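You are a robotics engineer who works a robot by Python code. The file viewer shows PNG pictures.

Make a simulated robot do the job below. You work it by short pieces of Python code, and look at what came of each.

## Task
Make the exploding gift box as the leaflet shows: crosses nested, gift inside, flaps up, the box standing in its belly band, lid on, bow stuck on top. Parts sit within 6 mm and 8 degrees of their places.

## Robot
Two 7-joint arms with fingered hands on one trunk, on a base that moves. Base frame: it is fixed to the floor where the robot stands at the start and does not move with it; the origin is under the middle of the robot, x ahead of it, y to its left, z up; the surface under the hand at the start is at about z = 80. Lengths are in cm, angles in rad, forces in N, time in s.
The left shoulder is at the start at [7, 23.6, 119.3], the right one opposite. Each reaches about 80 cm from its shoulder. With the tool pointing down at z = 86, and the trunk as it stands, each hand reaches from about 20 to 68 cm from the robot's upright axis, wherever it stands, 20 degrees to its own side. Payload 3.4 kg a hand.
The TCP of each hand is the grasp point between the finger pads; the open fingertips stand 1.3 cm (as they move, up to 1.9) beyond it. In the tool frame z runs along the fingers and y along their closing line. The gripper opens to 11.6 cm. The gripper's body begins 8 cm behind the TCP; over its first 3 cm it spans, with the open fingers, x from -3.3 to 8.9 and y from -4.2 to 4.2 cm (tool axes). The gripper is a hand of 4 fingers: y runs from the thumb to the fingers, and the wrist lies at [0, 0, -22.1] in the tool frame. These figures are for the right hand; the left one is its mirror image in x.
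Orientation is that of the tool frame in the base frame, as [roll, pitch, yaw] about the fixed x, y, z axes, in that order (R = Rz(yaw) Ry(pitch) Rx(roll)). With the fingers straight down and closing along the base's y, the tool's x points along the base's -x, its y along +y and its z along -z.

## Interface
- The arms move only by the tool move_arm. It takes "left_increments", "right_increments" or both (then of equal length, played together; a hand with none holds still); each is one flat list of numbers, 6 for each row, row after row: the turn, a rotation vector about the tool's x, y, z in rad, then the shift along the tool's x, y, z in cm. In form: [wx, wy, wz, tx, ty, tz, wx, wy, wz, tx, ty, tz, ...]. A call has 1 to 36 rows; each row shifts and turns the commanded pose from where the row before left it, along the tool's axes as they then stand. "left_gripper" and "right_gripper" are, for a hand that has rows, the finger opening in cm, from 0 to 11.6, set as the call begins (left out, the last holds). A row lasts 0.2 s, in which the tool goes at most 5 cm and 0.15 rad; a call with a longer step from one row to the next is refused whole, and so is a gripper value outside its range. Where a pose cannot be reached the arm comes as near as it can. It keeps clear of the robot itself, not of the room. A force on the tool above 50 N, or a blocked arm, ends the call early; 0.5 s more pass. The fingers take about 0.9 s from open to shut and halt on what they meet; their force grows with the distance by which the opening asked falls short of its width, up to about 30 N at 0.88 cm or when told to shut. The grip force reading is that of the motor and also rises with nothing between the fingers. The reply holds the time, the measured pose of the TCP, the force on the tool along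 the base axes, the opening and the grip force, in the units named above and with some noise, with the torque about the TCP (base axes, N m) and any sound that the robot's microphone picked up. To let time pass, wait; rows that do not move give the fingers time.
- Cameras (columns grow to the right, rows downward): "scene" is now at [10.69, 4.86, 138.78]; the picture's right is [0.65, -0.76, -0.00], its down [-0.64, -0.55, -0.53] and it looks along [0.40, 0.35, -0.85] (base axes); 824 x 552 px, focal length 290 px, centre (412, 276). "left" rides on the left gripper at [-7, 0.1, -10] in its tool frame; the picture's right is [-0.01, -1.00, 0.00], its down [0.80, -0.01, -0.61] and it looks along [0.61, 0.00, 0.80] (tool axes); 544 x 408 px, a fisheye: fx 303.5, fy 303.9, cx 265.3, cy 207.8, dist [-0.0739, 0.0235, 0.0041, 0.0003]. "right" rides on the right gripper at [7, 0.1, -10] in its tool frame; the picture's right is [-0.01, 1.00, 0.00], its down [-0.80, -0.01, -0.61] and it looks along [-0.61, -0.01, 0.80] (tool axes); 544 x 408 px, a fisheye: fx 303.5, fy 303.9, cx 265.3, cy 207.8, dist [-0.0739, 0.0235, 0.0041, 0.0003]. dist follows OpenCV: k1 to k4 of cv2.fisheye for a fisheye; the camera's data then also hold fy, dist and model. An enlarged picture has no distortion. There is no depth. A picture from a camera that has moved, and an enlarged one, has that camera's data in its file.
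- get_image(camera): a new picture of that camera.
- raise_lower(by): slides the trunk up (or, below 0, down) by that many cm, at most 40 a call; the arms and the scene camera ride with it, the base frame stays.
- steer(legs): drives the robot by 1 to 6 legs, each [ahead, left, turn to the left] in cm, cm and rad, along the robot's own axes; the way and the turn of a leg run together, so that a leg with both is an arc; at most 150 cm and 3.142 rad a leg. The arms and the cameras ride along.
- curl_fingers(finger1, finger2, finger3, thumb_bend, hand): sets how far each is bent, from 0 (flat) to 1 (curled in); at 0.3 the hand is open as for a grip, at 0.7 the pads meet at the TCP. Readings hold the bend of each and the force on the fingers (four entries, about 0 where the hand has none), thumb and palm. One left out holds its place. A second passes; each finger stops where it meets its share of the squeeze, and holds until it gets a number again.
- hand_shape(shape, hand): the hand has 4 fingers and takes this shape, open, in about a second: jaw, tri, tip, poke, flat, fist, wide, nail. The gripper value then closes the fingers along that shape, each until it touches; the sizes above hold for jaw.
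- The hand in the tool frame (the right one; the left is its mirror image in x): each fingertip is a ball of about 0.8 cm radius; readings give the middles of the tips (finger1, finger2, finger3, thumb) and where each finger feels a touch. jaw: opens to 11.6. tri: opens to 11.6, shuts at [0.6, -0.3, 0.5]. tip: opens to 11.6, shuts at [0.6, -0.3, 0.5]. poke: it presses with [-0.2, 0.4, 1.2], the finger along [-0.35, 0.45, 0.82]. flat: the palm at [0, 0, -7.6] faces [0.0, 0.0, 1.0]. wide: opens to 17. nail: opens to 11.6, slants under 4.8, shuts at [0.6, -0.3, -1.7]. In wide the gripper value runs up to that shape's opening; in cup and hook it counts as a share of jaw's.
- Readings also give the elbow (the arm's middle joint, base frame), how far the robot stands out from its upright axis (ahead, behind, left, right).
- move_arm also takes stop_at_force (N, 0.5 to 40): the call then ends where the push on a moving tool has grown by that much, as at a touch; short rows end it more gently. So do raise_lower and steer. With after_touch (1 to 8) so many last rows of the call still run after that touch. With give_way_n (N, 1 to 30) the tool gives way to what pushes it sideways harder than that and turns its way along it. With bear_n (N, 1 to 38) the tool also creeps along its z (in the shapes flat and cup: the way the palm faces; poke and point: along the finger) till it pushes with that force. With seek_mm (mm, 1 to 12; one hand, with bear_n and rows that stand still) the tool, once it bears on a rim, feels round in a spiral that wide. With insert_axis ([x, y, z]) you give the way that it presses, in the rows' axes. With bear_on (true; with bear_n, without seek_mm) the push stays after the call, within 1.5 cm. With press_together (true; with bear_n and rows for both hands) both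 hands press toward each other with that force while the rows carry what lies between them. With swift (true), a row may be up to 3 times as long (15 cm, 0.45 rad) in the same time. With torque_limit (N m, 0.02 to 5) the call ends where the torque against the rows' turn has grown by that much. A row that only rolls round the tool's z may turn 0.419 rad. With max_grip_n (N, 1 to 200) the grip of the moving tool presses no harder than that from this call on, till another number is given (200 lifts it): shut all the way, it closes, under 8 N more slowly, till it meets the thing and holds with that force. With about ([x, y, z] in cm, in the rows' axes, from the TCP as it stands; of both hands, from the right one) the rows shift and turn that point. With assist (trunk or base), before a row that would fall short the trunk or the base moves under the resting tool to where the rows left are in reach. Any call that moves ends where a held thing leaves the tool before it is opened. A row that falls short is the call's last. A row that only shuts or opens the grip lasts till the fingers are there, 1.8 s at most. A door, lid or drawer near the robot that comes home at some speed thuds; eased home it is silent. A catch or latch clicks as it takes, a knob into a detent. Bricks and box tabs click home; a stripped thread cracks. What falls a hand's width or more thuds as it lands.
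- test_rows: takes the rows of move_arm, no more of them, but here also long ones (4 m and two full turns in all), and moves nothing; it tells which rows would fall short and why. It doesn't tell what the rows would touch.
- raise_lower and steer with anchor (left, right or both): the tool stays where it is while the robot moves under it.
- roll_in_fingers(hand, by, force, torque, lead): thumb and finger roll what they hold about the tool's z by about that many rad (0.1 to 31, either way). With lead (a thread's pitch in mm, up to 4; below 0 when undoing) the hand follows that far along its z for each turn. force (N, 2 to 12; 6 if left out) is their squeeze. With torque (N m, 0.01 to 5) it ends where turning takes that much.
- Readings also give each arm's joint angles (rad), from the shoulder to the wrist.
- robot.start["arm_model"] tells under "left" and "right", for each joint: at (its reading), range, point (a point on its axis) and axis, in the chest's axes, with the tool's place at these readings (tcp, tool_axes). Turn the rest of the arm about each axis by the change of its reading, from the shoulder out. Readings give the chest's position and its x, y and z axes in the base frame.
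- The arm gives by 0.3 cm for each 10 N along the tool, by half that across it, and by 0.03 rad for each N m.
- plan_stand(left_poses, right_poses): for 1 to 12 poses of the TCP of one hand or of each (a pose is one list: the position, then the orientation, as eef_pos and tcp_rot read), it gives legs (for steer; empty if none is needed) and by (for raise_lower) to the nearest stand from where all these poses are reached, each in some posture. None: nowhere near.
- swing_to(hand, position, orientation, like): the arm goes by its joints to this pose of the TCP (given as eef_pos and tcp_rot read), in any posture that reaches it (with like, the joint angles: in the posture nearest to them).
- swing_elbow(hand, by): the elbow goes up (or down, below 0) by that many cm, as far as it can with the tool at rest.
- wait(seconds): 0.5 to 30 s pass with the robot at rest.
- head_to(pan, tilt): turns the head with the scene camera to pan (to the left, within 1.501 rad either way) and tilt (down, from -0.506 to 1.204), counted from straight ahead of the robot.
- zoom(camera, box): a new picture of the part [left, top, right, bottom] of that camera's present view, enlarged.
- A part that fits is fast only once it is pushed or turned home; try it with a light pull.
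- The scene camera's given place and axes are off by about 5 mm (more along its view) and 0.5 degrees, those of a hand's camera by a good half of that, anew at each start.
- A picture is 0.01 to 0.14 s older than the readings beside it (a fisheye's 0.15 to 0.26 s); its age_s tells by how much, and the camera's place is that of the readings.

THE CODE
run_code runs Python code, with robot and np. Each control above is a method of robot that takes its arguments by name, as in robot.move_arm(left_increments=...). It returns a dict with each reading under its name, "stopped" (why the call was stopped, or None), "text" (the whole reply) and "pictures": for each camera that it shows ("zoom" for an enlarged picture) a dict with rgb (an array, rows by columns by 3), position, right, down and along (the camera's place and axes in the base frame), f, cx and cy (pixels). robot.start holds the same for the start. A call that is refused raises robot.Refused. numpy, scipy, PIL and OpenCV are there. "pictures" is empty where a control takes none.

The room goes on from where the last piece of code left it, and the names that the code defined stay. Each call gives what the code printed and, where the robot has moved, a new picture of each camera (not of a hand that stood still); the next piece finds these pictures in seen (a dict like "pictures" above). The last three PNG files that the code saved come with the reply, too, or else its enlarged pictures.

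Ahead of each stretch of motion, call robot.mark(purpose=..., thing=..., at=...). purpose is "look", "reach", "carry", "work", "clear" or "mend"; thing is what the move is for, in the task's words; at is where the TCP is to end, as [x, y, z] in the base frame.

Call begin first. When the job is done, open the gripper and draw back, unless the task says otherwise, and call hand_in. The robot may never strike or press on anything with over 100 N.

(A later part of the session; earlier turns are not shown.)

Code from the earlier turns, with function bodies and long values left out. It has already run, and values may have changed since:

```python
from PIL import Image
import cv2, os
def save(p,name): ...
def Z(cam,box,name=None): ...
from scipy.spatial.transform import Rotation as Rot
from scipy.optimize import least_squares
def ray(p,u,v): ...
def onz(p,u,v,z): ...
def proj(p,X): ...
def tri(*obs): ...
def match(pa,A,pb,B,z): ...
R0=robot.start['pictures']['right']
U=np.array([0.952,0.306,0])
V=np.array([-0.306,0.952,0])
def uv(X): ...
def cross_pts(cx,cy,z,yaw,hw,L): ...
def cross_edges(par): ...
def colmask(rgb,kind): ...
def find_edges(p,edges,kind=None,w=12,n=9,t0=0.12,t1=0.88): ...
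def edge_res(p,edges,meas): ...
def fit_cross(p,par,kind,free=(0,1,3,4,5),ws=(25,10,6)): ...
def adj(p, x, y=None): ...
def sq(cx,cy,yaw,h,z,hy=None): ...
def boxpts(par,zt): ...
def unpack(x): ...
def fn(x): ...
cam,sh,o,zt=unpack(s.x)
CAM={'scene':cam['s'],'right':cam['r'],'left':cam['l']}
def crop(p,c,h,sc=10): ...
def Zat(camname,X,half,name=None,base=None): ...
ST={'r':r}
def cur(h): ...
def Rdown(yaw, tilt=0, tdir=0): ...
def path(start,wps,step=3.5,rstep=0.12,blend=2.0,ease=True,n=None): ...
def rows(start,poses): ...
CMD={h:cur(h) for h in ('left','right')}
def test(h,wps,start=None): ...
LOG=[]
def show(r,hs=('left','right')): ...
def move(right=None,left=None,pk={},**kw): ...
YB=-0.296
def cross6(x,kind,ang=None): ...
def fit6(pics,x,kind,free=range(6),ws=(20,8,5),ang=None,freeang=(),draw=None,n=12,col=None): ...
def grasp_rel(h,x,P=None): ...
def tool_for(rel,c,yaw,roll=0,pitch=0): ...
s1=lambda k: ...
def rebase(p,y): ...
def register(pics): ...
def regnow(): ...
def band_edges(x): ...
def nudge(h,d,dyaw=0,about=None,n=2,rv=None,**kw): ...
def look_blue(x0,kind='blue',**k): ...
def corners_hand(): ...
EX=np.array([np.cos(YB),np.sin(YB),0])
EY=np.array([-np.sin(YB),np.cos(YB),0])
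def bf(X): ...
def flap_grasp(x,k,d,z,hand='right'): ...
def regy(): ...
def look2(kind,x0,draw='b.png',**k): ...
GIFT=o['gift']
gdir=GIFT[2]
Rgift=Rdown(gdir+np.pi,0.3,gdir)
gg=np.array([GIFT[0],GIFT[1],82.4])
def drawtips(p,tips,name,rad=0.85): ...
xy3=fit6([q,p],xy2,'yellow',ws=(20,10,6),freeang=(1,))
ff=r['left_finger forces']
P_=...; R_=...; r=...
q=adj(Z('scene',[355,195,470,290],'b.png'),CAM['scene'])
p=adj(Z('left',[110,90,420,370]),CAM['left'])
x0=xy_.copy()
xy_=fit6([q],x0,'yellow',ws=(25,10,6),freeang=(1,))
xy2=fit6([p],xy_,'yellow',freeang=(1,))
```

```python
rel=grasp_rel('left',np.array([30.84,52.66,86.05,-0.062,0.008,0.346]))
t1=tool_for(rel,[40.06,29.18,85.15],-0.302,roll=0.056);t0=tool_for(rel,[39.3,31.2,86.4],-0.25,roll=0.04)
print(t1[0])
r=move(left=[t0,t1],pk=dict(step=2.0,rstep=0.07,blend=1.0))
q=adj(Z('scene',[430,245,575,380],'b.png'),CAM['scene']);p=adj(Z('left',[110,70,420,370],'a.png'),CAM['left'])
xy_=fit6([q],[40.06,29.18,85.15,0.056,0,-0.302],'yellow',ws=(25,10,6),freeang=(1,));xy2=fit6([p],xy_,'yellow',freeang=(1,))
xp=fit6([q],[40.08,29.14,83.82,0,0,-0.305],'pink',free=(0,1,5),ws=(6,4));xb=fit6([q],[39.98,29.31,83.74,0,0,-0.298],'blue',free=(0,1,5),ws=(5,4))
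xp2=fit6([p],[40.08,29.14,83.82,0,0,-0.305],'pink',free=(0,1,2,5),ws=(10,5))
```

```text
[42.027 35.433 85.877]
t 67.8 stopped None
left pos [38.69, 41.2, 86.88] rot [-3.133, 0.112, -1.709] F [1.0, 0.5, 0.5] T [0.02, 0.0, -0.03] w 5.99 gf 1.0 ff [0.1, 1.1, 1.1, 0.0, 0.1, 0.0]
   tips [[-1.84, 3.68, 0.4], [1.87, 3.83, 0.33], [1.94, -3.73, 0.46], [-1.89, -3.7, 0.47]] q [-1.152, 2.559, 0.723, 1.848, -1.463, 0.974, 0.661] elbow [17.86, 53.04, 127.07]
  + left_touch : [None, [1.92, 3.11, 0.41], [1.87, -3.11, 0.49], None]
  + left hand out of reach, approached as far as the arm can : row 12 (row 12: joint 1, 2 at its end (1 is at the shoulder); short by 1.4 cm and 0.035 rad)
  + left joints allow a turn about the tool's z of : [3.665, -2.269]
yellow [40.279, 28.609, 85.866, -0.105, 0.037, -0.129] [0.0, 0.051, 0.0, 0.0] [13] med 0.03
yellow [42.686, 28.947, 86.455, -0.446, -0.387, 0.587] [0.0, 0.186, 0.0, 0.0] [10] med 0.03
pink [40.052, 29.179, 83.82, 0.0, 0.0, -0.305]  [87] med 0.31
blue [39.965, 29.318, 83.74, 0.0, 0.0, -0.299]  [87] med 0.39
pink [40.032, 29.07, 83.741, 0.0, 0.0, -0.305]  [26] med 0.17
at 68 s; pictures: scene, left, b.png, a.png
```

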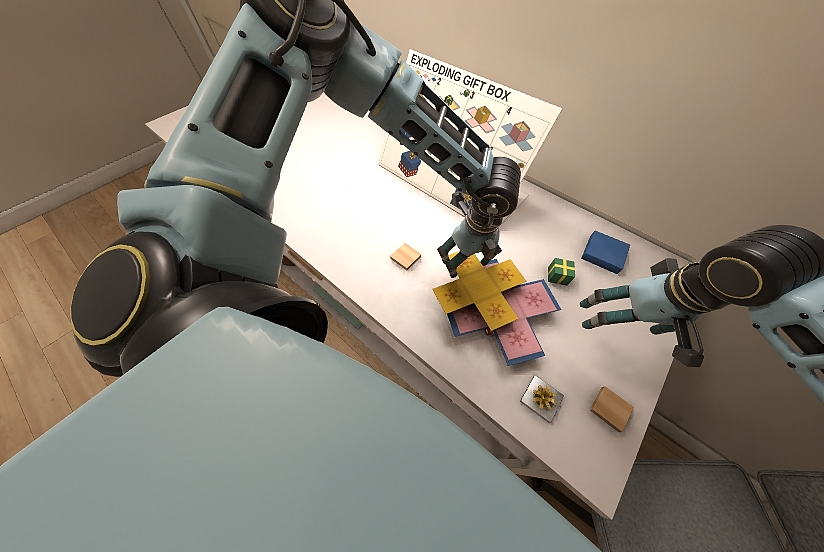

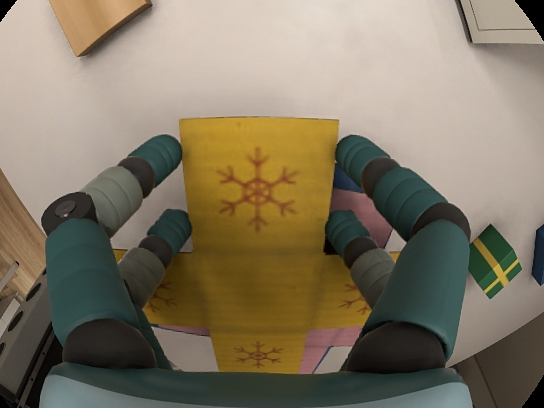

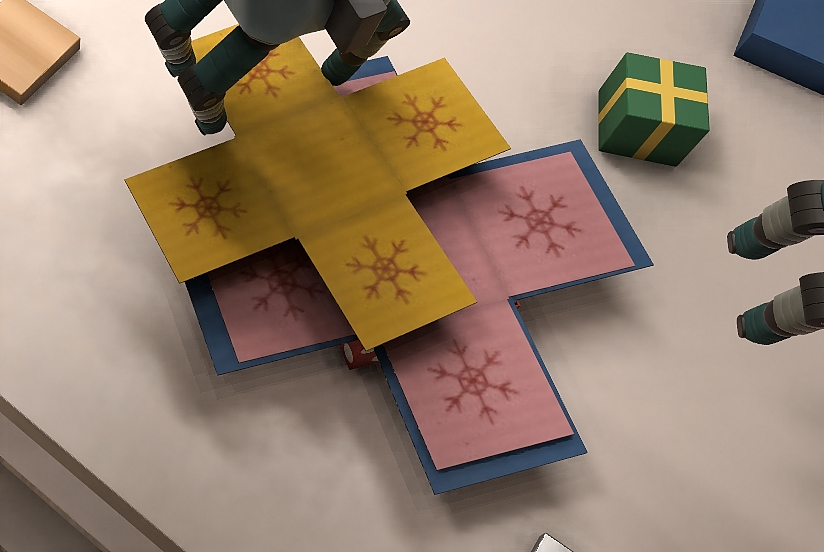

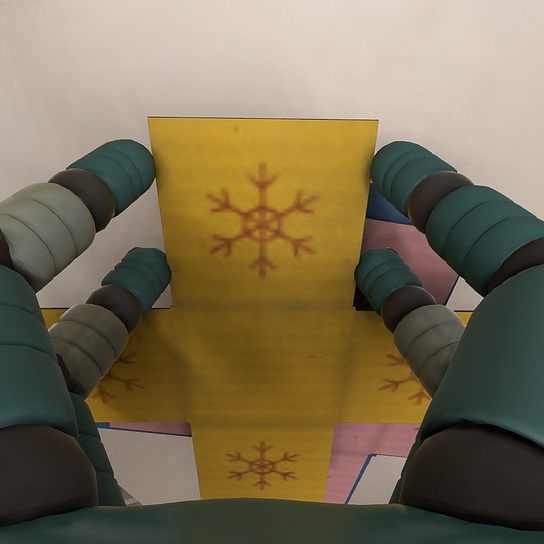

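```python
AM=robot.start['arm_model']
def fk(h,q,full=False):
    m=AM[h];R=np.eye(3);t=np.zeros(3);pts=[]
    for a,p,q0,qi in zip(m['axis'],m['point'],m['at'],q):
        a=np.array(a,float);a/=np.linalg.norm(a);p=np.array(p);pts.append(R@p+t)
        Q=Rot.from_rotvec(a*(qi-q0)).as_matrix();t=R@(p-Q@p)+t;R=R@Q
    out=(R@np.array(m['tcp'])+t,R@np.array(m['tool_axes']).T)
    return (*out,pts) if full else out
def chest(dz=0,d=(0,0,0)):
    r=ST['r'];return np.array(r['chest position'])+[0,0,dz]+np.array(d),np.array(r['chest axes']).T
def ik(h,pose,q0,dz=0,d=(0,0,0),margin=0.03):
    c,C=chest(dz,d);p=C.T@(pose[0]-c);R=C.T@pose[1];rg=np.array(AM[h]['range']);lo,hi=rg[:,0]+margin,rg[:,1]-margin
    q0=np.clip(q0,lo+1e-3,hi-1e-3)
    def fn(q):
        a,A=fk(h,q);return np.r_[a-p,30*Rot.from_matrix(A@R.T).as_rotvec(),0.05*(q-q0)]
    s=least_squares(fn,q0,bounds=(lo,hi));return s.x,np.linalg.norm(s.fun[:6])
c,C=chest();a,A=fk('left',r['left_joint angles']);print(c+C@a,cur('left')[0])
for dz in (0,-4,-8,-12,5):
    print(dz,ik('left',t1,r['left_joint angles'],dz))
for d in (-4*V,-8*V,2*U-4*V): print(d,ik('left',t1,r['left_joint angles'],0,d))
test('left',[t1])
```

```text
[38.627 41.076 87.13 ] [38.69 41.2  86.88]
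0 (array([-1.122,  2.536,  0.762,  1.953, -1.552,  0.931,  0.625]), np.float64(5.744593346286917))
-4 (array([-1.122,  2.536,  0.862,  1.927, -1.5  ,  1.051,  0.598]), np.float64(3.968399083719396))
-8 (array([-1.122,  2.536,  0.967,  1.896, -1.452,  1.177,  0.573]), np.float64(2.53057417051335))
-12 (array([-1.122,  2.536,  1.076,  1.859, -1.411,  1.304,  0.549]), np.float64(1.4485305145985699))
5 (array([-1.122,  2.536,  0.648,  1.978, -1.621,  0.793,  0.661]), np.float64(8.404418796391349))
[ 1.224 -3.808 -0.   ] (array([-1.122,  2.536,  0.71 ,  1.908, -1.535,  0.923,  0.567]), np.float64(3.395059051792202))
[ 2.448 -7.616 -0.   ] (array([-1.122,  2.536,  0.65 ,  1.853, -1.508,  0.906,  0.493]), np.float64(1.2309357221940924))
[ 3.128 -3.196  0.   ] (array([-1.122,  2.536,  0.708,  1.959, -1.569,  0.933,  0.627]), np.float64(2.6368184639662693))
left hand would fall short: row 1 (row 1: joint 1, 2 at its end (1 is at the shoulder); short by 6.7 cm and 0.157 rad; another posture of the arm reaches the last pose; with assist the robot looks for a place from which the rows are in reach)
left fingertips at the last pose, as now bent (base frame): [[39.1, 38.4, 85.7], [37.9, 34.8, 85.2], [45.1, 32.6, 85.1], [46.2, 36.2, 85.8]]
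at 68 s; pictures: scene
```

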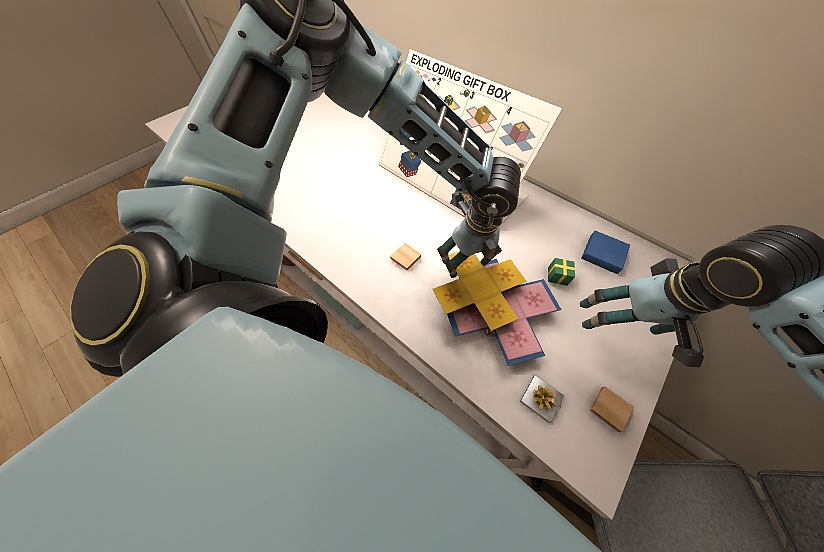

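```python
t2=(t1[0]-[0,0,0.7],t1[1])
LID=o['lid']
qr=r['right_joint angles']
for dz,d in [(-16,0*V),(-20,0*V),(-24,0*V),(0,-11*V),(-10,-5*V),(-14,-4*V),(-12,-3*V+1.5*U)]:
    ql,e=ik('left',t2,r['left_joint angles'],dz,d);c,C=chest(dz,d)
    print(dz,np.round(d,1),'left',np.round(ql,2),round(e,2))
    for nm,ps in [('gift',(gg,Rgift)),('press',(np.array([40,29.3,85]),Rdown(YB-np.pi/2))),('lid.6',(np.array([LID[0],LID[1],81.8]),Rdown(LID[2]+np.pi,0.6,LID[2]))),('lid.8',(np.array([LID[0],LID[1],81.8]),Rdown(LID[2]+np.pi,0.8,LID[2])))]:
        q_,e=ik('right',ps,qr,dz,d);print('    ',nm,np.round(q_,2),round(e,2),'elbow',np.round(c+C@fk('right',q_,True)[2][3],0))
```

```text
-16 [-0.  0.  0.] left [-1.12  2.54  1.17  1.83 -1.38  1.41  0.53] 0.83
     gift [ 1.41  0.04 -1.26  0.97  1.14 -1.45 -1.15] 0.0 elbow [ 40.  -2. 100.]
     press [ 1.42 -0.03 -1.28  1.36  1.36 -1.83 -1.2 ] 0.0 elbow [ 39.  -0. 100.]
     lid.6 [ 1.48 -0.22 -1.27  0.2   1.05 -0.96 -1.24] 0.56 elbow [ 37.   4. 102.]
     lid.8 [ 1.35  0.07 -1.33  0.78  0.77 -0.91 -0.86] 0.0 elbow [40. -3. 98.]
-20 [-0.  0.  0.] left [-1.12  2.54  1.28  1.78 -1.35  1.53  0.51] 0.43
     gift [ 1.48  0.03 -1.23  0.96  1.17 -1.51 -1.16] 0.0 elbow [40. -2. 98.]
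     press [ 1.49 -0.05 -1.23  1.33  1.41 -1.89 -1.2 ] 0.0 elbow [39.  0. 98.]
     lid.6 [ 1.55 -0.22 -1.26  0.2   1.08 -1.03 -1.26] 0.48 elbow [ 37.   4. 100.]
     lid.8 [ 1.41  0.08 -1.3   0.81  0.81 -0.98 -0.88] 0.0 elbow [41. -3. 96.]
-24 [-0.  0.  0.] left [-1.12  2.54  1.39  1.73 -1.33  1.65  0.49] 0.42
     gift [ 1.55  0.01 -1.2   0.91  1.21 -1.57 -1.18] 0.0 elbow [40. -1. 96.]
     press [ 1.57 -0.08 -1.18  1.28  1.45 -1.94 -1.21] 0.0 elbow [39.  1. 96.]
     lid.6 [ 1.62 -0.22 -1.23  0.2   1.09 -1.09 -1.27] 0.63 elbow [37.  4. 97.]
     lid.8 [ 1.48  0.08 -1.28  0.82  0.85 -1.04 -0.91] 0.0 elbow [41. -3. 94.]
0 [  3.4 -10.5  -0. ] left [-1.12  2.54  0.58  1.81 -1.49  0.86  0.43] 0.15
     gift [ 1.24 -0.37 -1.57  0.4   1.22 -1.   -1.19] 3.08 elbow [ 36.  -3. 111.]
     press [ 1.24 -0.37 -1.57  0.85  1.26 -1.42 -1.3 ] 2.16 elbow [ 36.  -3. 111.]
     lid.6 [ 1.14 -0.37 -0.92  0.2   0.38 -0.69 -1.  ] 7.06 elbow [ 37.  -4. 111.]
     lid.8 [ 1.11 -0.36 -1.19  0.2   0.36 -0.53 -0.75] 5.36 elbow [ 36.  -4. 109.]
-10 [ 1.5 -4.8 -0. ] left [-1.03  2.54  0.85  1.86 -1.37  1.16  0.47] 0.0
     gift [ 1.35 -0.18 -1.31  0.68  1.09 -1.3  -1.19] 0.0 elbow [ 39.  -2. 104.]
     press [ 1.34 -0.21 -1.35  1.13  1.25 -1.71 -1.25] 0.0 elbow [ 38.  -1. 104.]
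     lid.6 [ 1.35 -0.3  -1.19  0.2   0.84 -0.85 -1.13] 2.65 elbow [ 37.   1. 105.]
     lid.8 [ 1.33 -0.3  -1.42  0.2   0.88 -0.66 -0.96] 0.29 elbow [ 36.   1. 104.]
-14 [ 1.2 -3.8 -0. ] left [-0.98  2.54  0.92  1.85 -1.31  1.25  0.45] 0.0
     gift [ 1.4  -0.12 -1.28  0.78  1.12 -1.39 -1.17] 0.0 elbow [ 40.  -2. 102.]
     press [ 1.4  -0.17 -1.31  1.19  1.3  -1.78 -1.23] 0.0 elbow [ 39.  -1. 102.]
     lid.6 [ 1.43 -0.28 -1.23  0.2   0.94 -0.92 -1.16] 1.87 elbow [ 37.   2. 103.]
     lid.8 [ 1.36 -0.12 -1.39  0.53  0.8  -0.82 -0.86] 0.0 elbow [ 39.  -2. 100.]
-12 [ 2.3 -2.4  0. ] left [-1.03  2.54  0.93  1.91 -1.37  1.23  0.53] 0.0
     gift [ 1.34 -0.02 -1.3   0.96  1.09 -1.39 -1.09] 0.0 elbow [ 42.  -3. 102.]
     press [ 1.35 -0.11 -1.33  1.31  1.29 -1.76 -1.17] 0.0 elbow [ 40.  -1. 102.]
     lid.6 [ 1.41 -0.27 -1.31  0.2   1.01 -0.9  -1.16] 0.54 elbow [ 38.   3. 104.]
     lid.8 [ 1.29  0.   -1.37  0.75  0.69 -0.87 -0.76] 0.0 elbow [ 41.  -4. 100.]
at 68 s; pictures: none, as the robot has not moved
```

```python
for i,l in enumerate(LOG): print(i,l['clock'],l['right_eef_pos'],list(l['pictures']))
pr=[l for l in LOG if abs(l['clock']-30.9)<0.2][0]['pictures']['right']
Image.fromarray(cv2.resize(pr['rgb'][20:200,260:500],None,fx=4,fy=4,interpolation=cv2.INTER_CUBIC)).save('a.png')
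for h in (5,12,20,25): print(h,[np.round(uv(onz(pr,*q_,h)),1) for q_ in [(341,72),(362,58),(420,63),(476,100),(478,125)]])
print('leg foot',uv(onz(pr,300,46,0)),'shelf',[np.round(uv(onz(pr,315,70,h)),1) for h in (15,20,30)])
```

```text
0 5.9 [62.4, 13.69, 82.82] []
1 6.7 [62.36, 13.86, 81.78] []
2 11.5 [62.65, 5.66, 83.48] []
3 13.2 [62.9, -2.21, 82.07] []
4 14.2 [62.89, -2.4, 80.49] []
5 17.7 [66.64, -2.43, 81.0] []
6 19.8 [60.04, 3.9, 87.94] []
7 22.9 [37.4, 20.35, 84.16] []
8 24.1 [37.39, 20.46, 83.53] []
9 24.5 [37.4, 20.45, 83.51] []
10 30.9 [47.24, -4.03, 83.51] []
11 31.9 [47.17, -3.98, 81.92] []
12 38.9 [47.29, -4.35, 81.64] []
13 43.2 [42.0, 7.97, 87.44] []
14 45.3 [37.69, 21.87, 86.11] []
15 46.3 [37.57, 21.61, 85.56] []
16 48.2 [37.47, 21.49, 84.82] []
17 54.0 [51.06, 14.92, 92.97] []
18 55.2 [51.07, 14.92, 92.97] []
19 58.9 [51.06, 14.91, 92.97] []
20 64.5 [51.07, 14.92, 92.96] []
21 67.8 [51.16, 14.85, 92.86] []
Traceback (most recent call last):
  File "code55", line 3, in <module>
    pr=[l for l in LOG if abs(l['clock']-30.9)<0.2][0]['pictures']['right']
       ~~~~~~~~~~~~~~~~~~~~~~~~~~~~~~~~~~~~~~~~~~~~~~~~~~~~~~~~~~~^^^^^^^^^
KeyError: 'right'
at 68 s; pictures: none, as the robot has not moved
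```

```python
l=LOG[10];Pt=np.array(l['right_eef_pos']);Rt=Rot.from_euler('xyz',l['right_tcp_rot']).as_matrix()
pr=dict(R0);pr['position']=Pt+Rt@[7,0.1,-10];pr['right']=Rt@[-0.01,1,0];pr['down']=Rt@[-0.796,-0.006,-0.606];pr['along']=Rt@[-0.606,-0.008,0.796]
for h in (5,12,20,25): print(h,[np.round(uv(onz(pr,*q_,h)),1) for q_ in [(340,75),(347,64),(365,58),(420,63),(476,100)]])
print('leg foot',uv(onz(pr,300,46,0)),'shelf',[np.round(uv(onz(pr,315,70,h)),1) for h in (15,20,30)])
```

```text
5 [array([22.2, -7.3,  5. ]), array([ 20.1, -11. ,   5. ]), array([ 14.5, -13.4,   5. ]), array([ -4.7, -14.2,   5. ]), array([-31.6,  -4.8,   5. ])]
12 [array([23.8, -8.7, 12. ]), array([ 22. , -12.1,  12. ]), array([ 16.8, -14.3,  12. ]), array([ -0.9, -15.1,  12. ]), array([-25.7,  -6.4,  12. ])]
20 [array([ 25.8, -10.3,  20. ]), array([ 24.1, -13.4,  20. ]), array([ 19.4, -15.4,  20. ]), array([  3.4, -16.1,  20. ]), array([-18.9,  -8.3,  20. ])]
25 [array([ 27. , -11.3,  25. ]), array([ 25.4, -14.2,  25. ]), array([ 21. , -16.1,  25. ]), array([  6.2, -16.7,  25. ]), array([-14.7,  -9.4,  25. ])]
leg foot [ 33.707 -15.463   0.   ] shelf [array([ 31.4, -10.4,  15. ]), array([ 32.1, -11.4,  20. ]), array([ 33.7, -13.3,  30. ])]
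at 68 s; pictures: none, as the robot has not moved
```

```python
robot.mark(purpose='carry',thing='yellow cross',at=[42,35.4,85.9])
r=robot.raise_lower(by=-12,anchor='both');ST['r']=r;show(r)
ff=r['left_finger forces']
if not r['stopped'] and min(ff[1],ff[2])>0.5:
    r=robot.steer(legs=[[1.5,-3.0,0]]);ST['r']=r;show(r)
CMD['left']=cur('left');CMD['right']=cur('right');print(r['robot x, y, heading'],r['chest position'])
test('left',[t1,t2])
```

```text
t 70.2 stopped None
left pos [38.66, 41.22, 86.85] rot [-3.133, 0.112, -1.709] F [-0.1, 0.3, -0.1] T [0.01, 0.02, 0.0] w 5.99 gf 1.5 ff [0.1, 1.1, 1.2, 0.0, 0.0, 0.0]
   tips [[-1.84, 3.68, 0.4], [1.87, 3.83, 0.33], [1.94, -3.73, 0.46], [-1.89, -3.7, 0.47]] q [-0.902, 2.463, 0.834, 1.911, -1.264, 1.222, 0.548] elbow [13.61, 53.75, 119.68]
right pos [51.12, 14.86, 92.88] rot [-3.111, 0.193, -2.217] F [0.5, -0.3, -0.4] T [0.0, -0.01, 0.01] w 9.59 gf 0.1 ff [0.0, 0.0, 0.1, 0.1, 0.0, 0.0]
   tips [[1.88, 5.49, 0.49], [-1.81, 5.48, 0.53], [-1.91, -5.51, 0.57], [1.96, -5.54, 0.48]] q [1.408, 0.564, -1.145, 1.754, 1.361, -1.773, -1.073] elbow [41.78, -16.36, 104.4]
  + left_touch : [None, [1.86, 3.06, 0.5], [1.92, -3.2, 0.46], None]
t 71.8 stopped None
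left pos [40.94, 38.86, 86.85] rot [-3.133, 0.112, -1.709] F [-0.2, 0.2, -0.5] T [-0.02, -0.02, -0.04] w 5.99 gf 0.8 ff [0.2, 1.2, 1.2, 0.1, 0.1, 0.0]
   tips [[-1.84, 3.68, 0.4], [1.87, 3.83, 0.33], [1.94, -3.73, 0.46], [-1.89, -3.7, 0.47]] q [-0.902, 2.463, 0.833, 1.911, -1.264, 1.222, 0.55] elbow [15.71, 51.42, 119.73]
right pos [53.39, 12.47, 92.8] rot [-3.109, 0.193, -2.217] F [-0.1, 0.0, 0.6] T [0.04, 0.01, 0.0] w 9.59 gf 0.0 ff [0.0, 0.0, 0.0, 0.0, 0.0, 0.0]
   tips [[1.88, 5.49, 0.49], [-1.81, 5.48, 0.53], [-1.91, -5.51, 0.57], [1.96, -5.54, 0.48]] q [1.408, 0.564, -1.145, 1.756, 1.361, -1.772, -1.073] elbow [43.84, -18.79, 104.28]
  + left_touch : [None, [1.92, 3.1, 0.54], [1.95, -3.18, 0.58], None]
[2.97, 6.36, 0.303] [3.33, 6.36, 107.13]
every row is in reach
left fingertips at the last pose, as now bent (base frame): [[39.1, 38.3, 85.0], [38.0, 34.7, 84.5], [45.1, 32.6, 84.4], [46.2, 36.1, 85.1]]
at 72 s; pictures: scene, right, left
```

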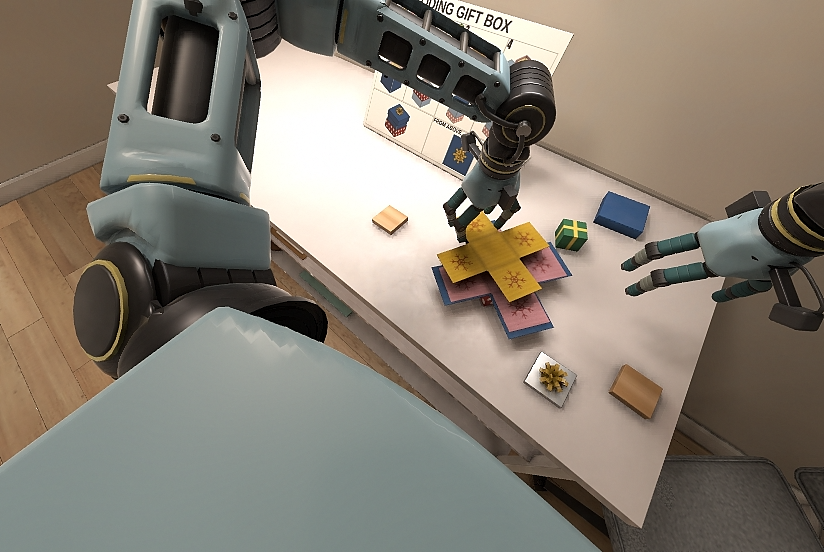

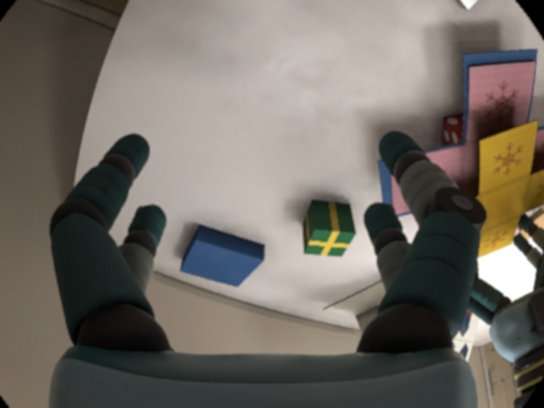

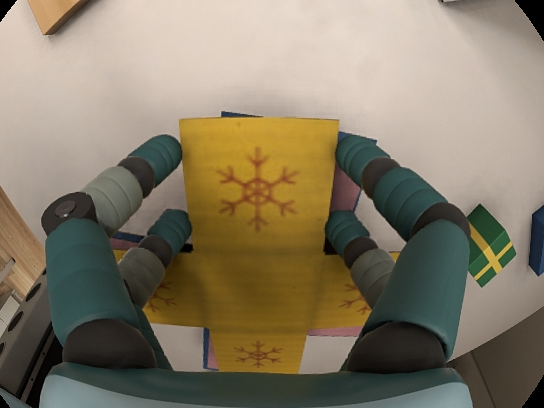

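```python
r=move(left=[t1],pk=dict(step=1.2,rstep=0.05))
BOX=[415,205,585,355]
def lookY(x0):
    q=adj(Z('scene',BOX,'b.png'),CAM['scene']);p=adj(Z('left',[110,70,420,370],'a.png'),CAM['left'])
    xs=fit6([q],x0,'yellow',ws=(20,10,6),freeang=(1,));xh=fit6([p],xs,'yellow',freeang=(1,))
    xp=fit6([q],[40.08,29.14,83.82,0,0,-0.305],'pink',free=(0,1,5),ws=(8,4));xb=fit6([q],[39.98,29.31,83.74,0,0,-0.298],'blue',free=(0,1,5),ws=(8,4))
    xb2=fit6([p],[39.98,29.31,83.74,0,0,-0.298],'blue',free=(0,1,2,5),ws=(10,5))
    return xs,xh,xp,xb,xb2
xs,xh,xp,xb,xb2=lookY([40.06,29.18,85.15,0.056,0,-0.302])
```

```text
t 73.2 stopped None
left pos [42.22, 35.21, 85.84] rot [-3.134, 0.152, -1.858] F [-0.3, -0.4, 0.4] T [0.04, -0.03, -0.02] w 5.99 gf 0.9 ff [0.2, 1.0, 1.2, 0.0, 0.1, 0.0]
   tips [[-1.84, 3.68, 0.4], [1.87, 3.83, 0.33], [1.94, -3.73, 0.46], [-1.89, -3.7, 0.47]] q [-0.972, 2.56, 0.902, 1.908, -1.321, 1.215, 0.532] elbow [18.64, 49.67, 119.11]
  + left_touch : [None, [1.95, 3.07, 0.37], [1.94, -3.09, 0.49], None]
  + left joints allow a turn about the tool's z of : [3.491, -2.443]
yellow [40.271, 29.241, 84.992, 0.053, 0.001, -0.294] [0.0, -0.036, 0.0, 0.0] [109] med 0.13
yellow [40.192, 29.153, 85.085, 0.073, -0.001, -0.297] [0.0, -0.093, 0.0, 0.0] [69] med 0.27
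pink [40.068, 29.157, 83.82, 0.0, 0.0, -0.304]  [54] med 0.23
blue [39.948, 29.27, 83.74, 0.0, 0.0, -0.302]  [82] med 0.42
blue [40.059, 29.179, 83.612, 0.0, 0.0, -0.302]  [48] med 0.19
at 73 s; pictures: scene, left, b.png, a.png
```

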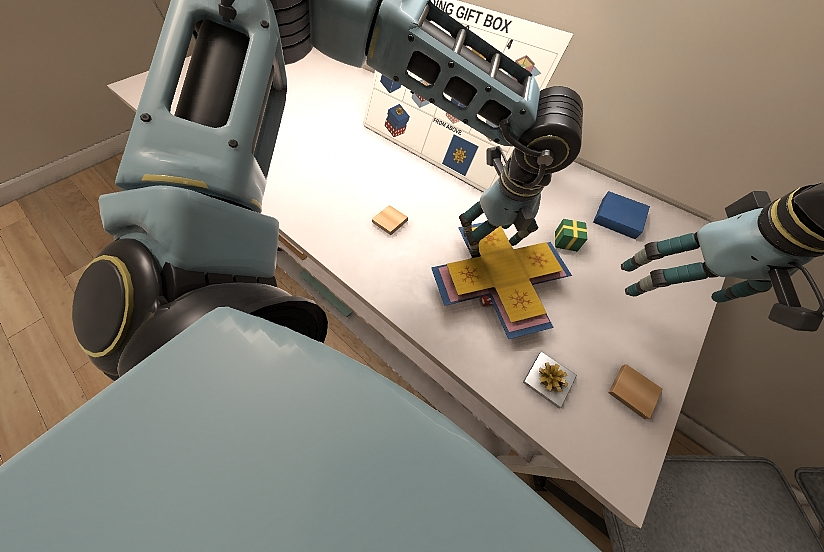

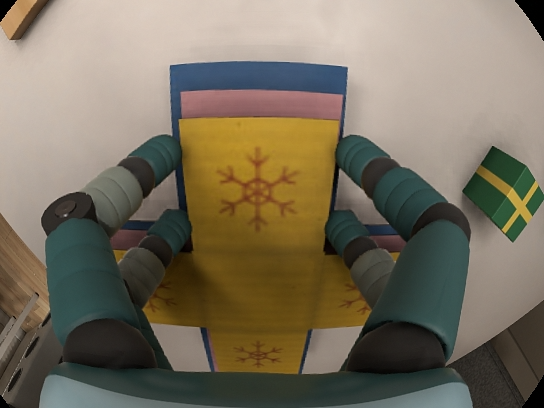

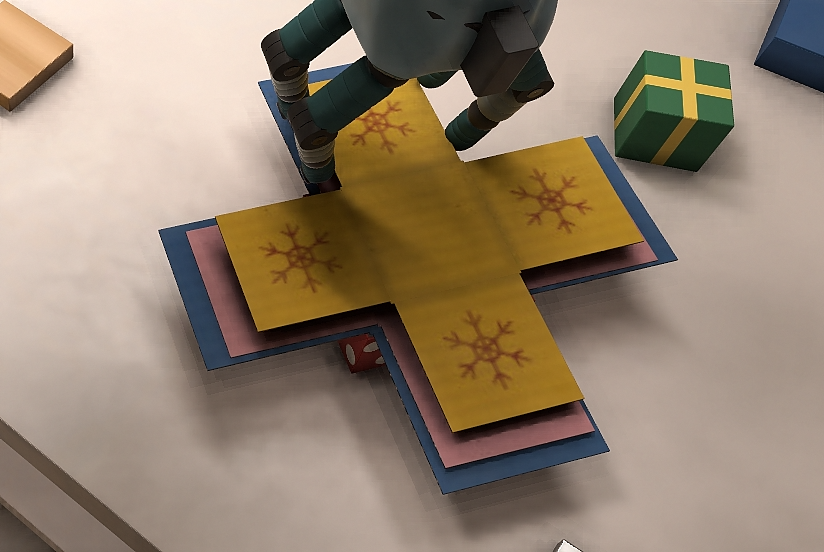

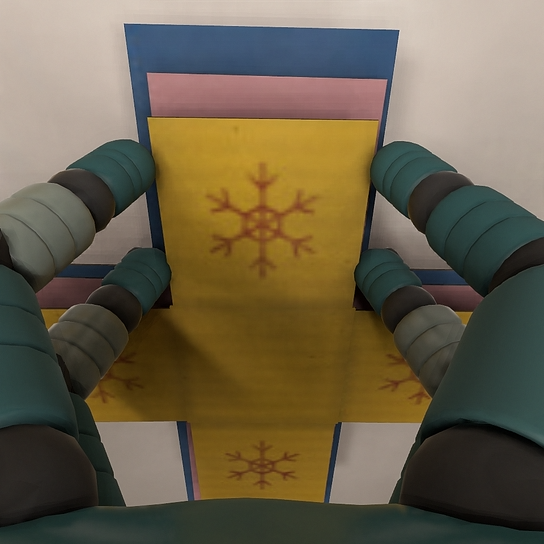

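```python
piv=np.array([40.1,29.2,85.3])+4.7*EY
r=nudge('left',[-0.06,-0.05,-0.47],rv=0.01*EX,about=piv,n=3)
xs,xh,xp,xb,xb2=lookY([40.1,29.15,84.6,0.065,0,-0.297])
print('hand',xh[:3]-xb2[:3],'scene',xs[:3]-xb[:3])
```

```text
t 74.1 stopped None
left pos [41.97, 35.29, 85.55] rot [-3.133, 0.161, -1.867] F [0.0, 0.2, -0.5] T [0.02, 0.0, 0.0] w 5.99 gf 1.0 ff [0.2, 1.1, 1.1, 0.1, 0.1, 0.0]
   tips [[-1.84, 3.68, 0.4], [1.87, 3.83, 0.33], [1.94, -3.73, 0.46], [-1.89, -3.7, 0.47]] q [-0.991, 2.555, 0.913, 1.92, -1.353, 1.216, 0.546] elbow [18.3, 49.63, 119.05]
  + left_touch : [None, [1.9, 3.11, 0.51], [1.94, -3.12, 0.55], None]
  + left joints allow a turn about the tool's z of : [3.491, -2.443]
yellow [40.087, 29.179, 84.566, 0.058, -0.005, -0.305] [0.0, -0.039, 0.0, 0.0] [110] med 0.19
yellow [39.943, 28.965, 84.594, 0.071, -0.003, -0.303] [0.0, -0.059, 0.0, 0.0] [74] med 0.28
pink [40.063, 29.161, 83.82, 0.0, 0.0, -0.305]  [72] med 0.49
blue [39.956, 29.264, 83.74, 0.0, 0.0, -0.304]  [76] med 0.29
blue [39.903, 29.092, 83.571, 0.0, 0.0, -0.299]  [38] med 0.15
hand [ 0.041 -0.127  1.023] scene [ 0.13  -0.084  0.826]
at 74 s; pictures: scene, left, b.png, a.png
```

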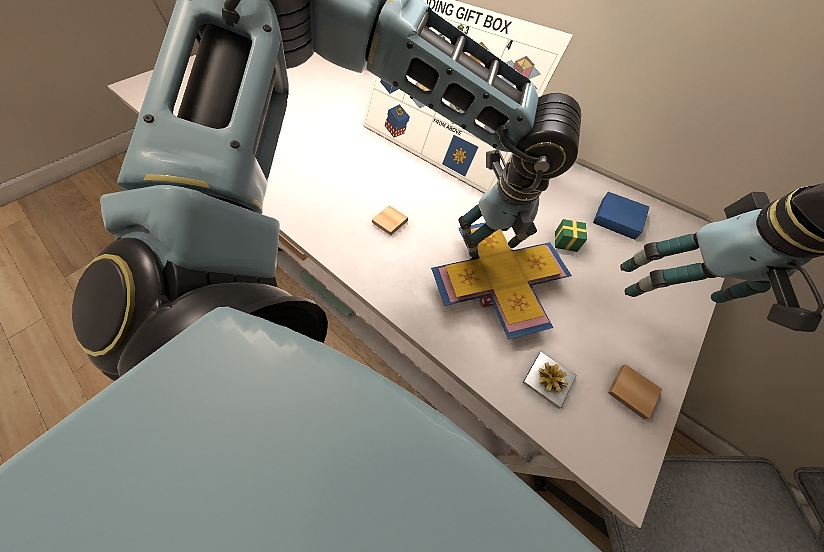

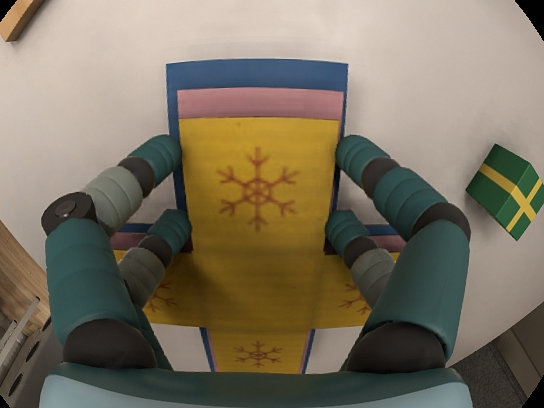

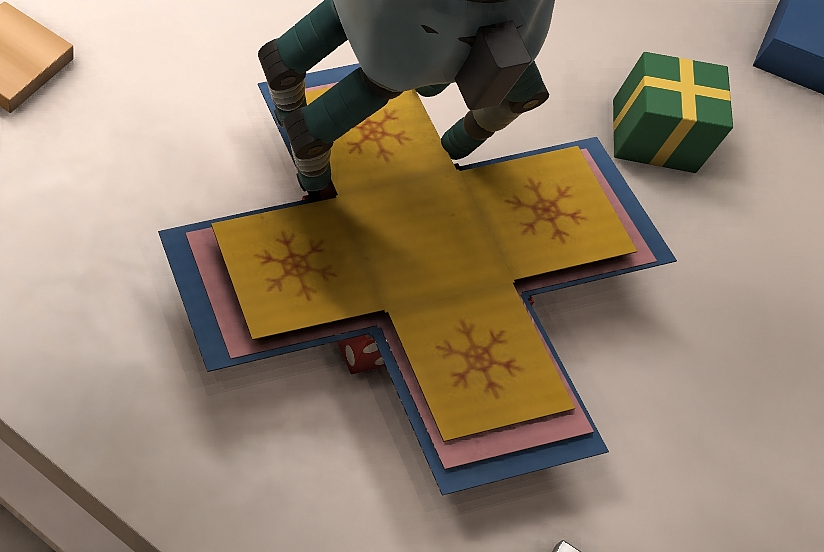

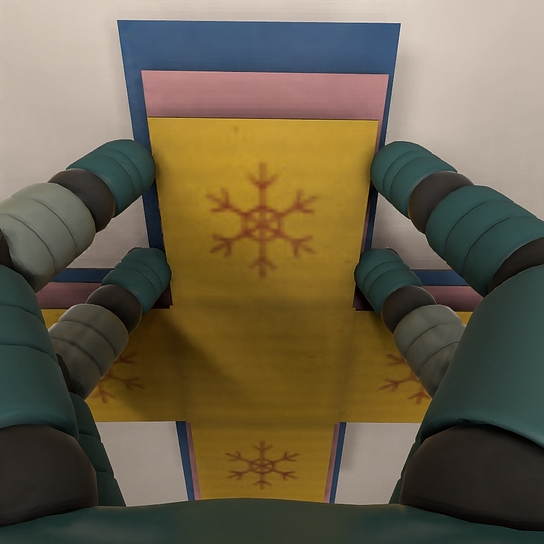

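```python
robot.mark(purpose='clear',thing='yellow cross',at=[38,42,94])
r=robot.move_arm(left_increments=[0]*12,left_gripper=9.0);ST['r']=r;show(r,('left',))
q=adj(Z('scene',BOX,'b.png'),CAM['scene'])
xy_=fit6([q],[40.06,29.16,83.92,0,0,-0.303],'yellow',free=(0,1,5));xp=fit6([q],[40.08,29.14,83.82,0,0,-0.305],'pink',free=(0,1,5),ws=(8,4));xb=fit6([q],[39.98,29.31,83.74,0,0,-0.298],'blue',free=(0,1,5),ws=(8,4))
pA=Z('left',[150,215,220,285]);pB=Z('left',[300,215,370,285]);Image.fromarray(np.hstack([pA['rgb'],pB['rgb']])).save('a.png')
```

```text
t 75.5 stopped None
left pos [41.95, 35.3, 85.54] rot [-3.133, 0.159, -1.867] F [-1.1, 0.1, 0.0] T [0.03, 0.02, 0.02] w 8.86 gf 0.0 ff [0.0, 0.0, 0.1, 0.1, 0.1, 0.0]
   tips [[-1.91, 5.29, 0.43], [1.95, 5.27, 0.45], [1.91, -5.31, 0.48], [-1.88, -5.29, 0.3]] q [-0.993, 2.553, 0.913, 1.922, -1.353, 1.218, 0.546] elbow [18.3, 49.63, 119.05]
  + left_mean force : [-0.15, -0.21, -0.27]
  + right_mean force : [-0.21, -0.23, -0.13]
  + left joints allow a turn about the tool's z of : [3.491, -2.443]
yellow [39.989, 29.213, 83.92, 0.0, 0.0, -0.305]  [111] med 0.17
pink [40.048, 29.156, 83.82, 0.0, 0.0, -0.304]  [119] med 0.5
blue [39.953, 29.292, 83.74, 0.0, 0.0, -0.3]  [99] med 0.45
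at 76 s; pictures: scene, left, b.png, a.png
```

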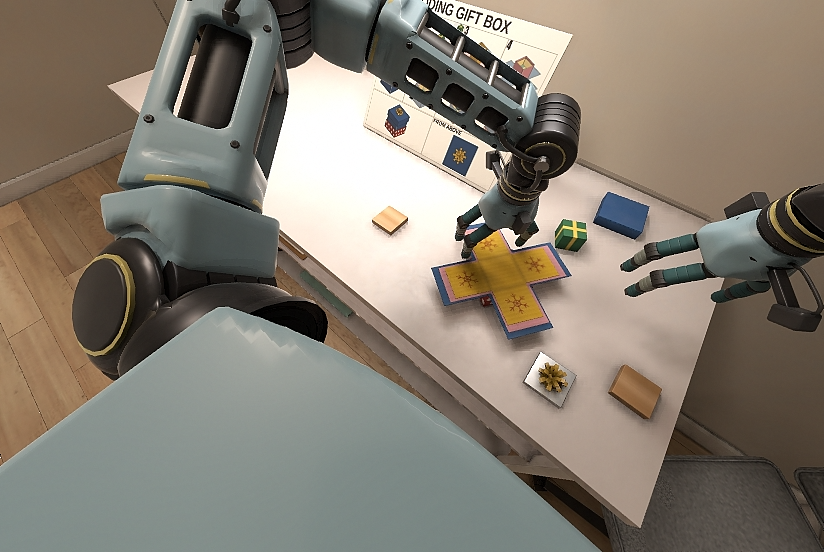

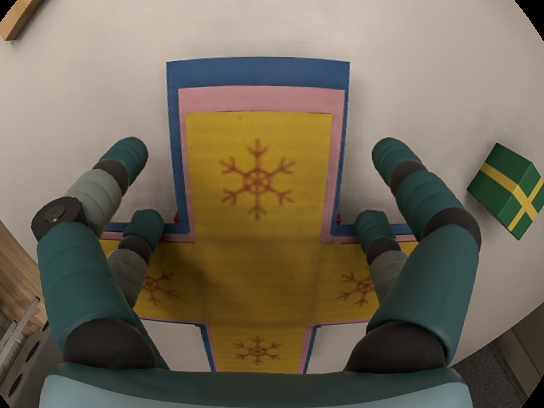

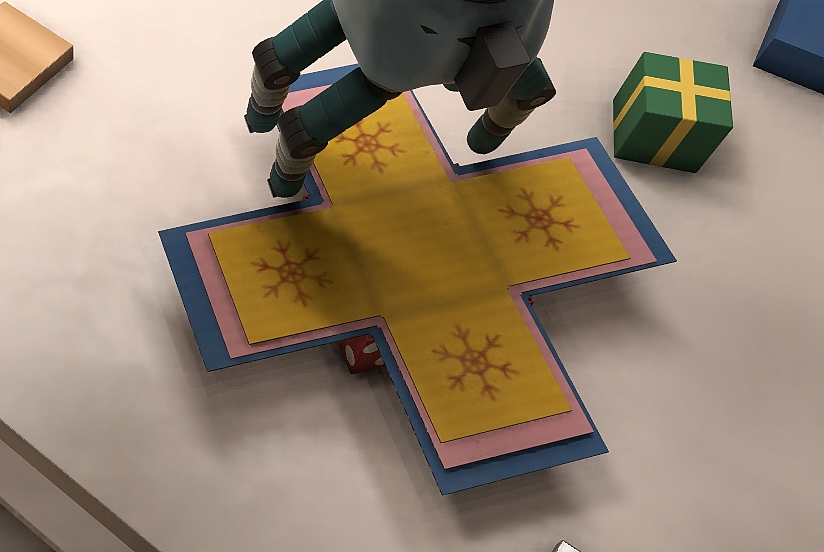

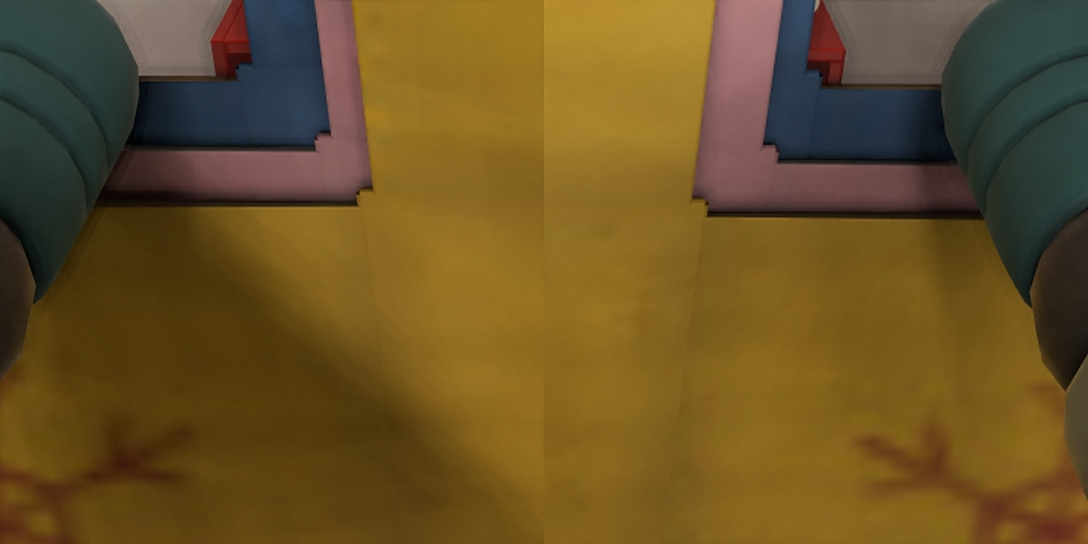

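```python
Rgift=Rdown(gdir+np.pi,0.27,gdir)
gg=np.array([GIFT[0],GIFT[1],82.35])-Rgift[:,2]*0.5
P_,R_=CMD['left']
wl=[(P_+[0,0.5,4],R_),([37,47,95],Rdown(-1.45,0.1,-1.45))]
wr=[(gg+[-0.8,-1.5,7],Rgift),(gg+[0,0,3.6],Rgift)]
test('left',wl);test('right',wr+[(gg,Rgift)])
robot.mark(purpose='reach',thing='gift',at=gg.tolist())
r=move(right=wr,left=wl,pk=dict(step=2.8,blend=1.5),right_gripper=6.2)
p=adj(Z('right',[170,80,360,270],'a.png'),CAM['right'])
im=p['rgb'].copy()
for q_ in proj(p,boxpts(GIFT,80.09)): cv2.circle(im,(int(q_[0]),int(q_[1])),3,(255,0,0),1)
Image.fromarray(im).save('a.png');print(proj(p,boxpts(GIFT,80.09)))
```

```text
every row is in reach
left fingertips at the last pose, as now bent (base frame): [[31.6, 48.1, 94.4], [32.1, 44.4, 94.7], [42.5, 45.6, 94.7], [42.1, 49.4, 94.4]]
every row is in reach
right fingertips at the last pose, as now bent (base frame): [[53.5, 32.0, 81.9], [56.2, 34.6, 83.0], [63.8, 26.7, 83.0], [61.2, 24.1, 81.9]]
t 78.5 stopped None
right pos [58.55, 29.37, 86.54] rot [-3.14, 0.272, -2.368] F [0.0, 0.6, -0.6] T [-0.03, -0.01, -0.01] w 6.19 gf 0.1 ff [0.0, 0.0, 0.0, 0.0, 0.0, 0.1]
   tips [[1.92, 3.87, 0.49], [-1.95, 3.92, 0.59], [-1.91, -3.89, 0.54], [1.82, -3.88, 0.51]] q [1.422, -0.033, -1.264, 0.946, 1.14, -1.485, -1.108] elbow [41.68, -2.75, 104.12]
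left pos [37.24, 47.13, 95.03] rot [3.141, -0.1, -1.447] F [-0.3, -0.4, 0.1] T [-0.02, 0.01, 0.03] w 8.88 gf 0.1 ff [0.0, 0.1, 0.0, 0.1, 0.0, 0.0]
   tips [[-1.91, 5.29, 0.43], [1.88, 5.33, 0.51], [1.91, -5.31, 0.48], [-1.88, -5.29, 0.3]] q [-0.759, 2.084, 0.894, 1.826, -1.117, 1.496, 0.442] elbow [6.79, 56.17, 117.12]
  + left joints allow a turn about the tool's z of : [3.491, -2.793]
  + right joints allow a turn about the tool's z of : [4.363, -1.92]
[[372.152 293.304]
 [400.667 104.254]
 [123.047 104.9  ]
 [156.687 293.886]
 [358.621 169.416]
 [379.237 -18.863]
 [146.707 -18.378]
 [171.341 169.876]]
at 78 s; pictures: scene, right, left, a.png
```

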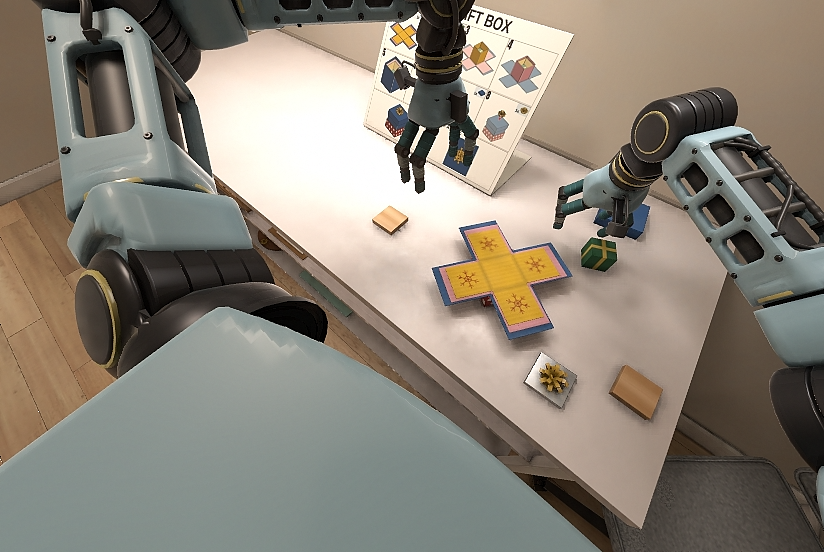

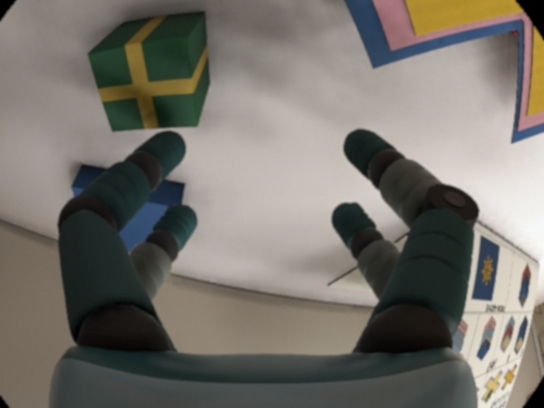

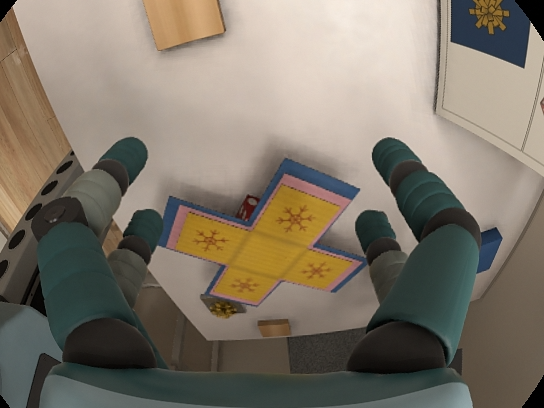

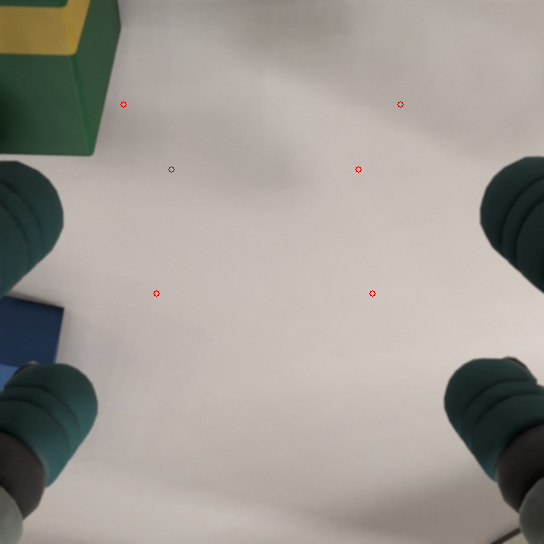

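```python
print(r['text'][:200]); print([k for k in r if 'sound' in k.lower()])
qg=adj(Z('scene',[560,215,640,285],'b.png'),CAM['scene']);pg=adj(Z('right',[70,0,230,150],'a.png'),CAM['right'])
q=adj(Z('scene',BOX,'c.png'),CAM['scene'])
xy_=fit6([q],[40.0,29.2,83.92,0,0,-0.303],'yellow',free=(0,1,5));xp=fit6([q],[40.08,29.14,83.82,0,0,-0.305],'pink',free=(0,1,5),ws=(8,4));xb=fit6([q],[39.98,29.31,83.74,0,0,-0.298],'blue',free=(0,1,5),ws=(8,4))
```

```text
clock: 78.5
left_eef_pos: [37.24, 47.13, 95.03]
left_tcp_rot: [3.141, -0.1, -1.447]
left_force: [-0.3, -0.4, 0.1]
left_torque: [-0.02, 0.01, 0.03]
left_grip_width: 8.88
left_gripper_force: 0.1
left_sh
[]
yellow [39.995, 29.206, 83.92, 0.0, 0.0, -0.305]  [144] med 0.16
pink [40.059, 29.14, 83.82, 0.0, 0.0, -0.304]  [144] med 0.49
blue [39.955, 29.295, 83.74, 0.0, 0.0, -0.298]  [119] med 0.66
at 78 s; pictures: b.png, a.png, c.png
```

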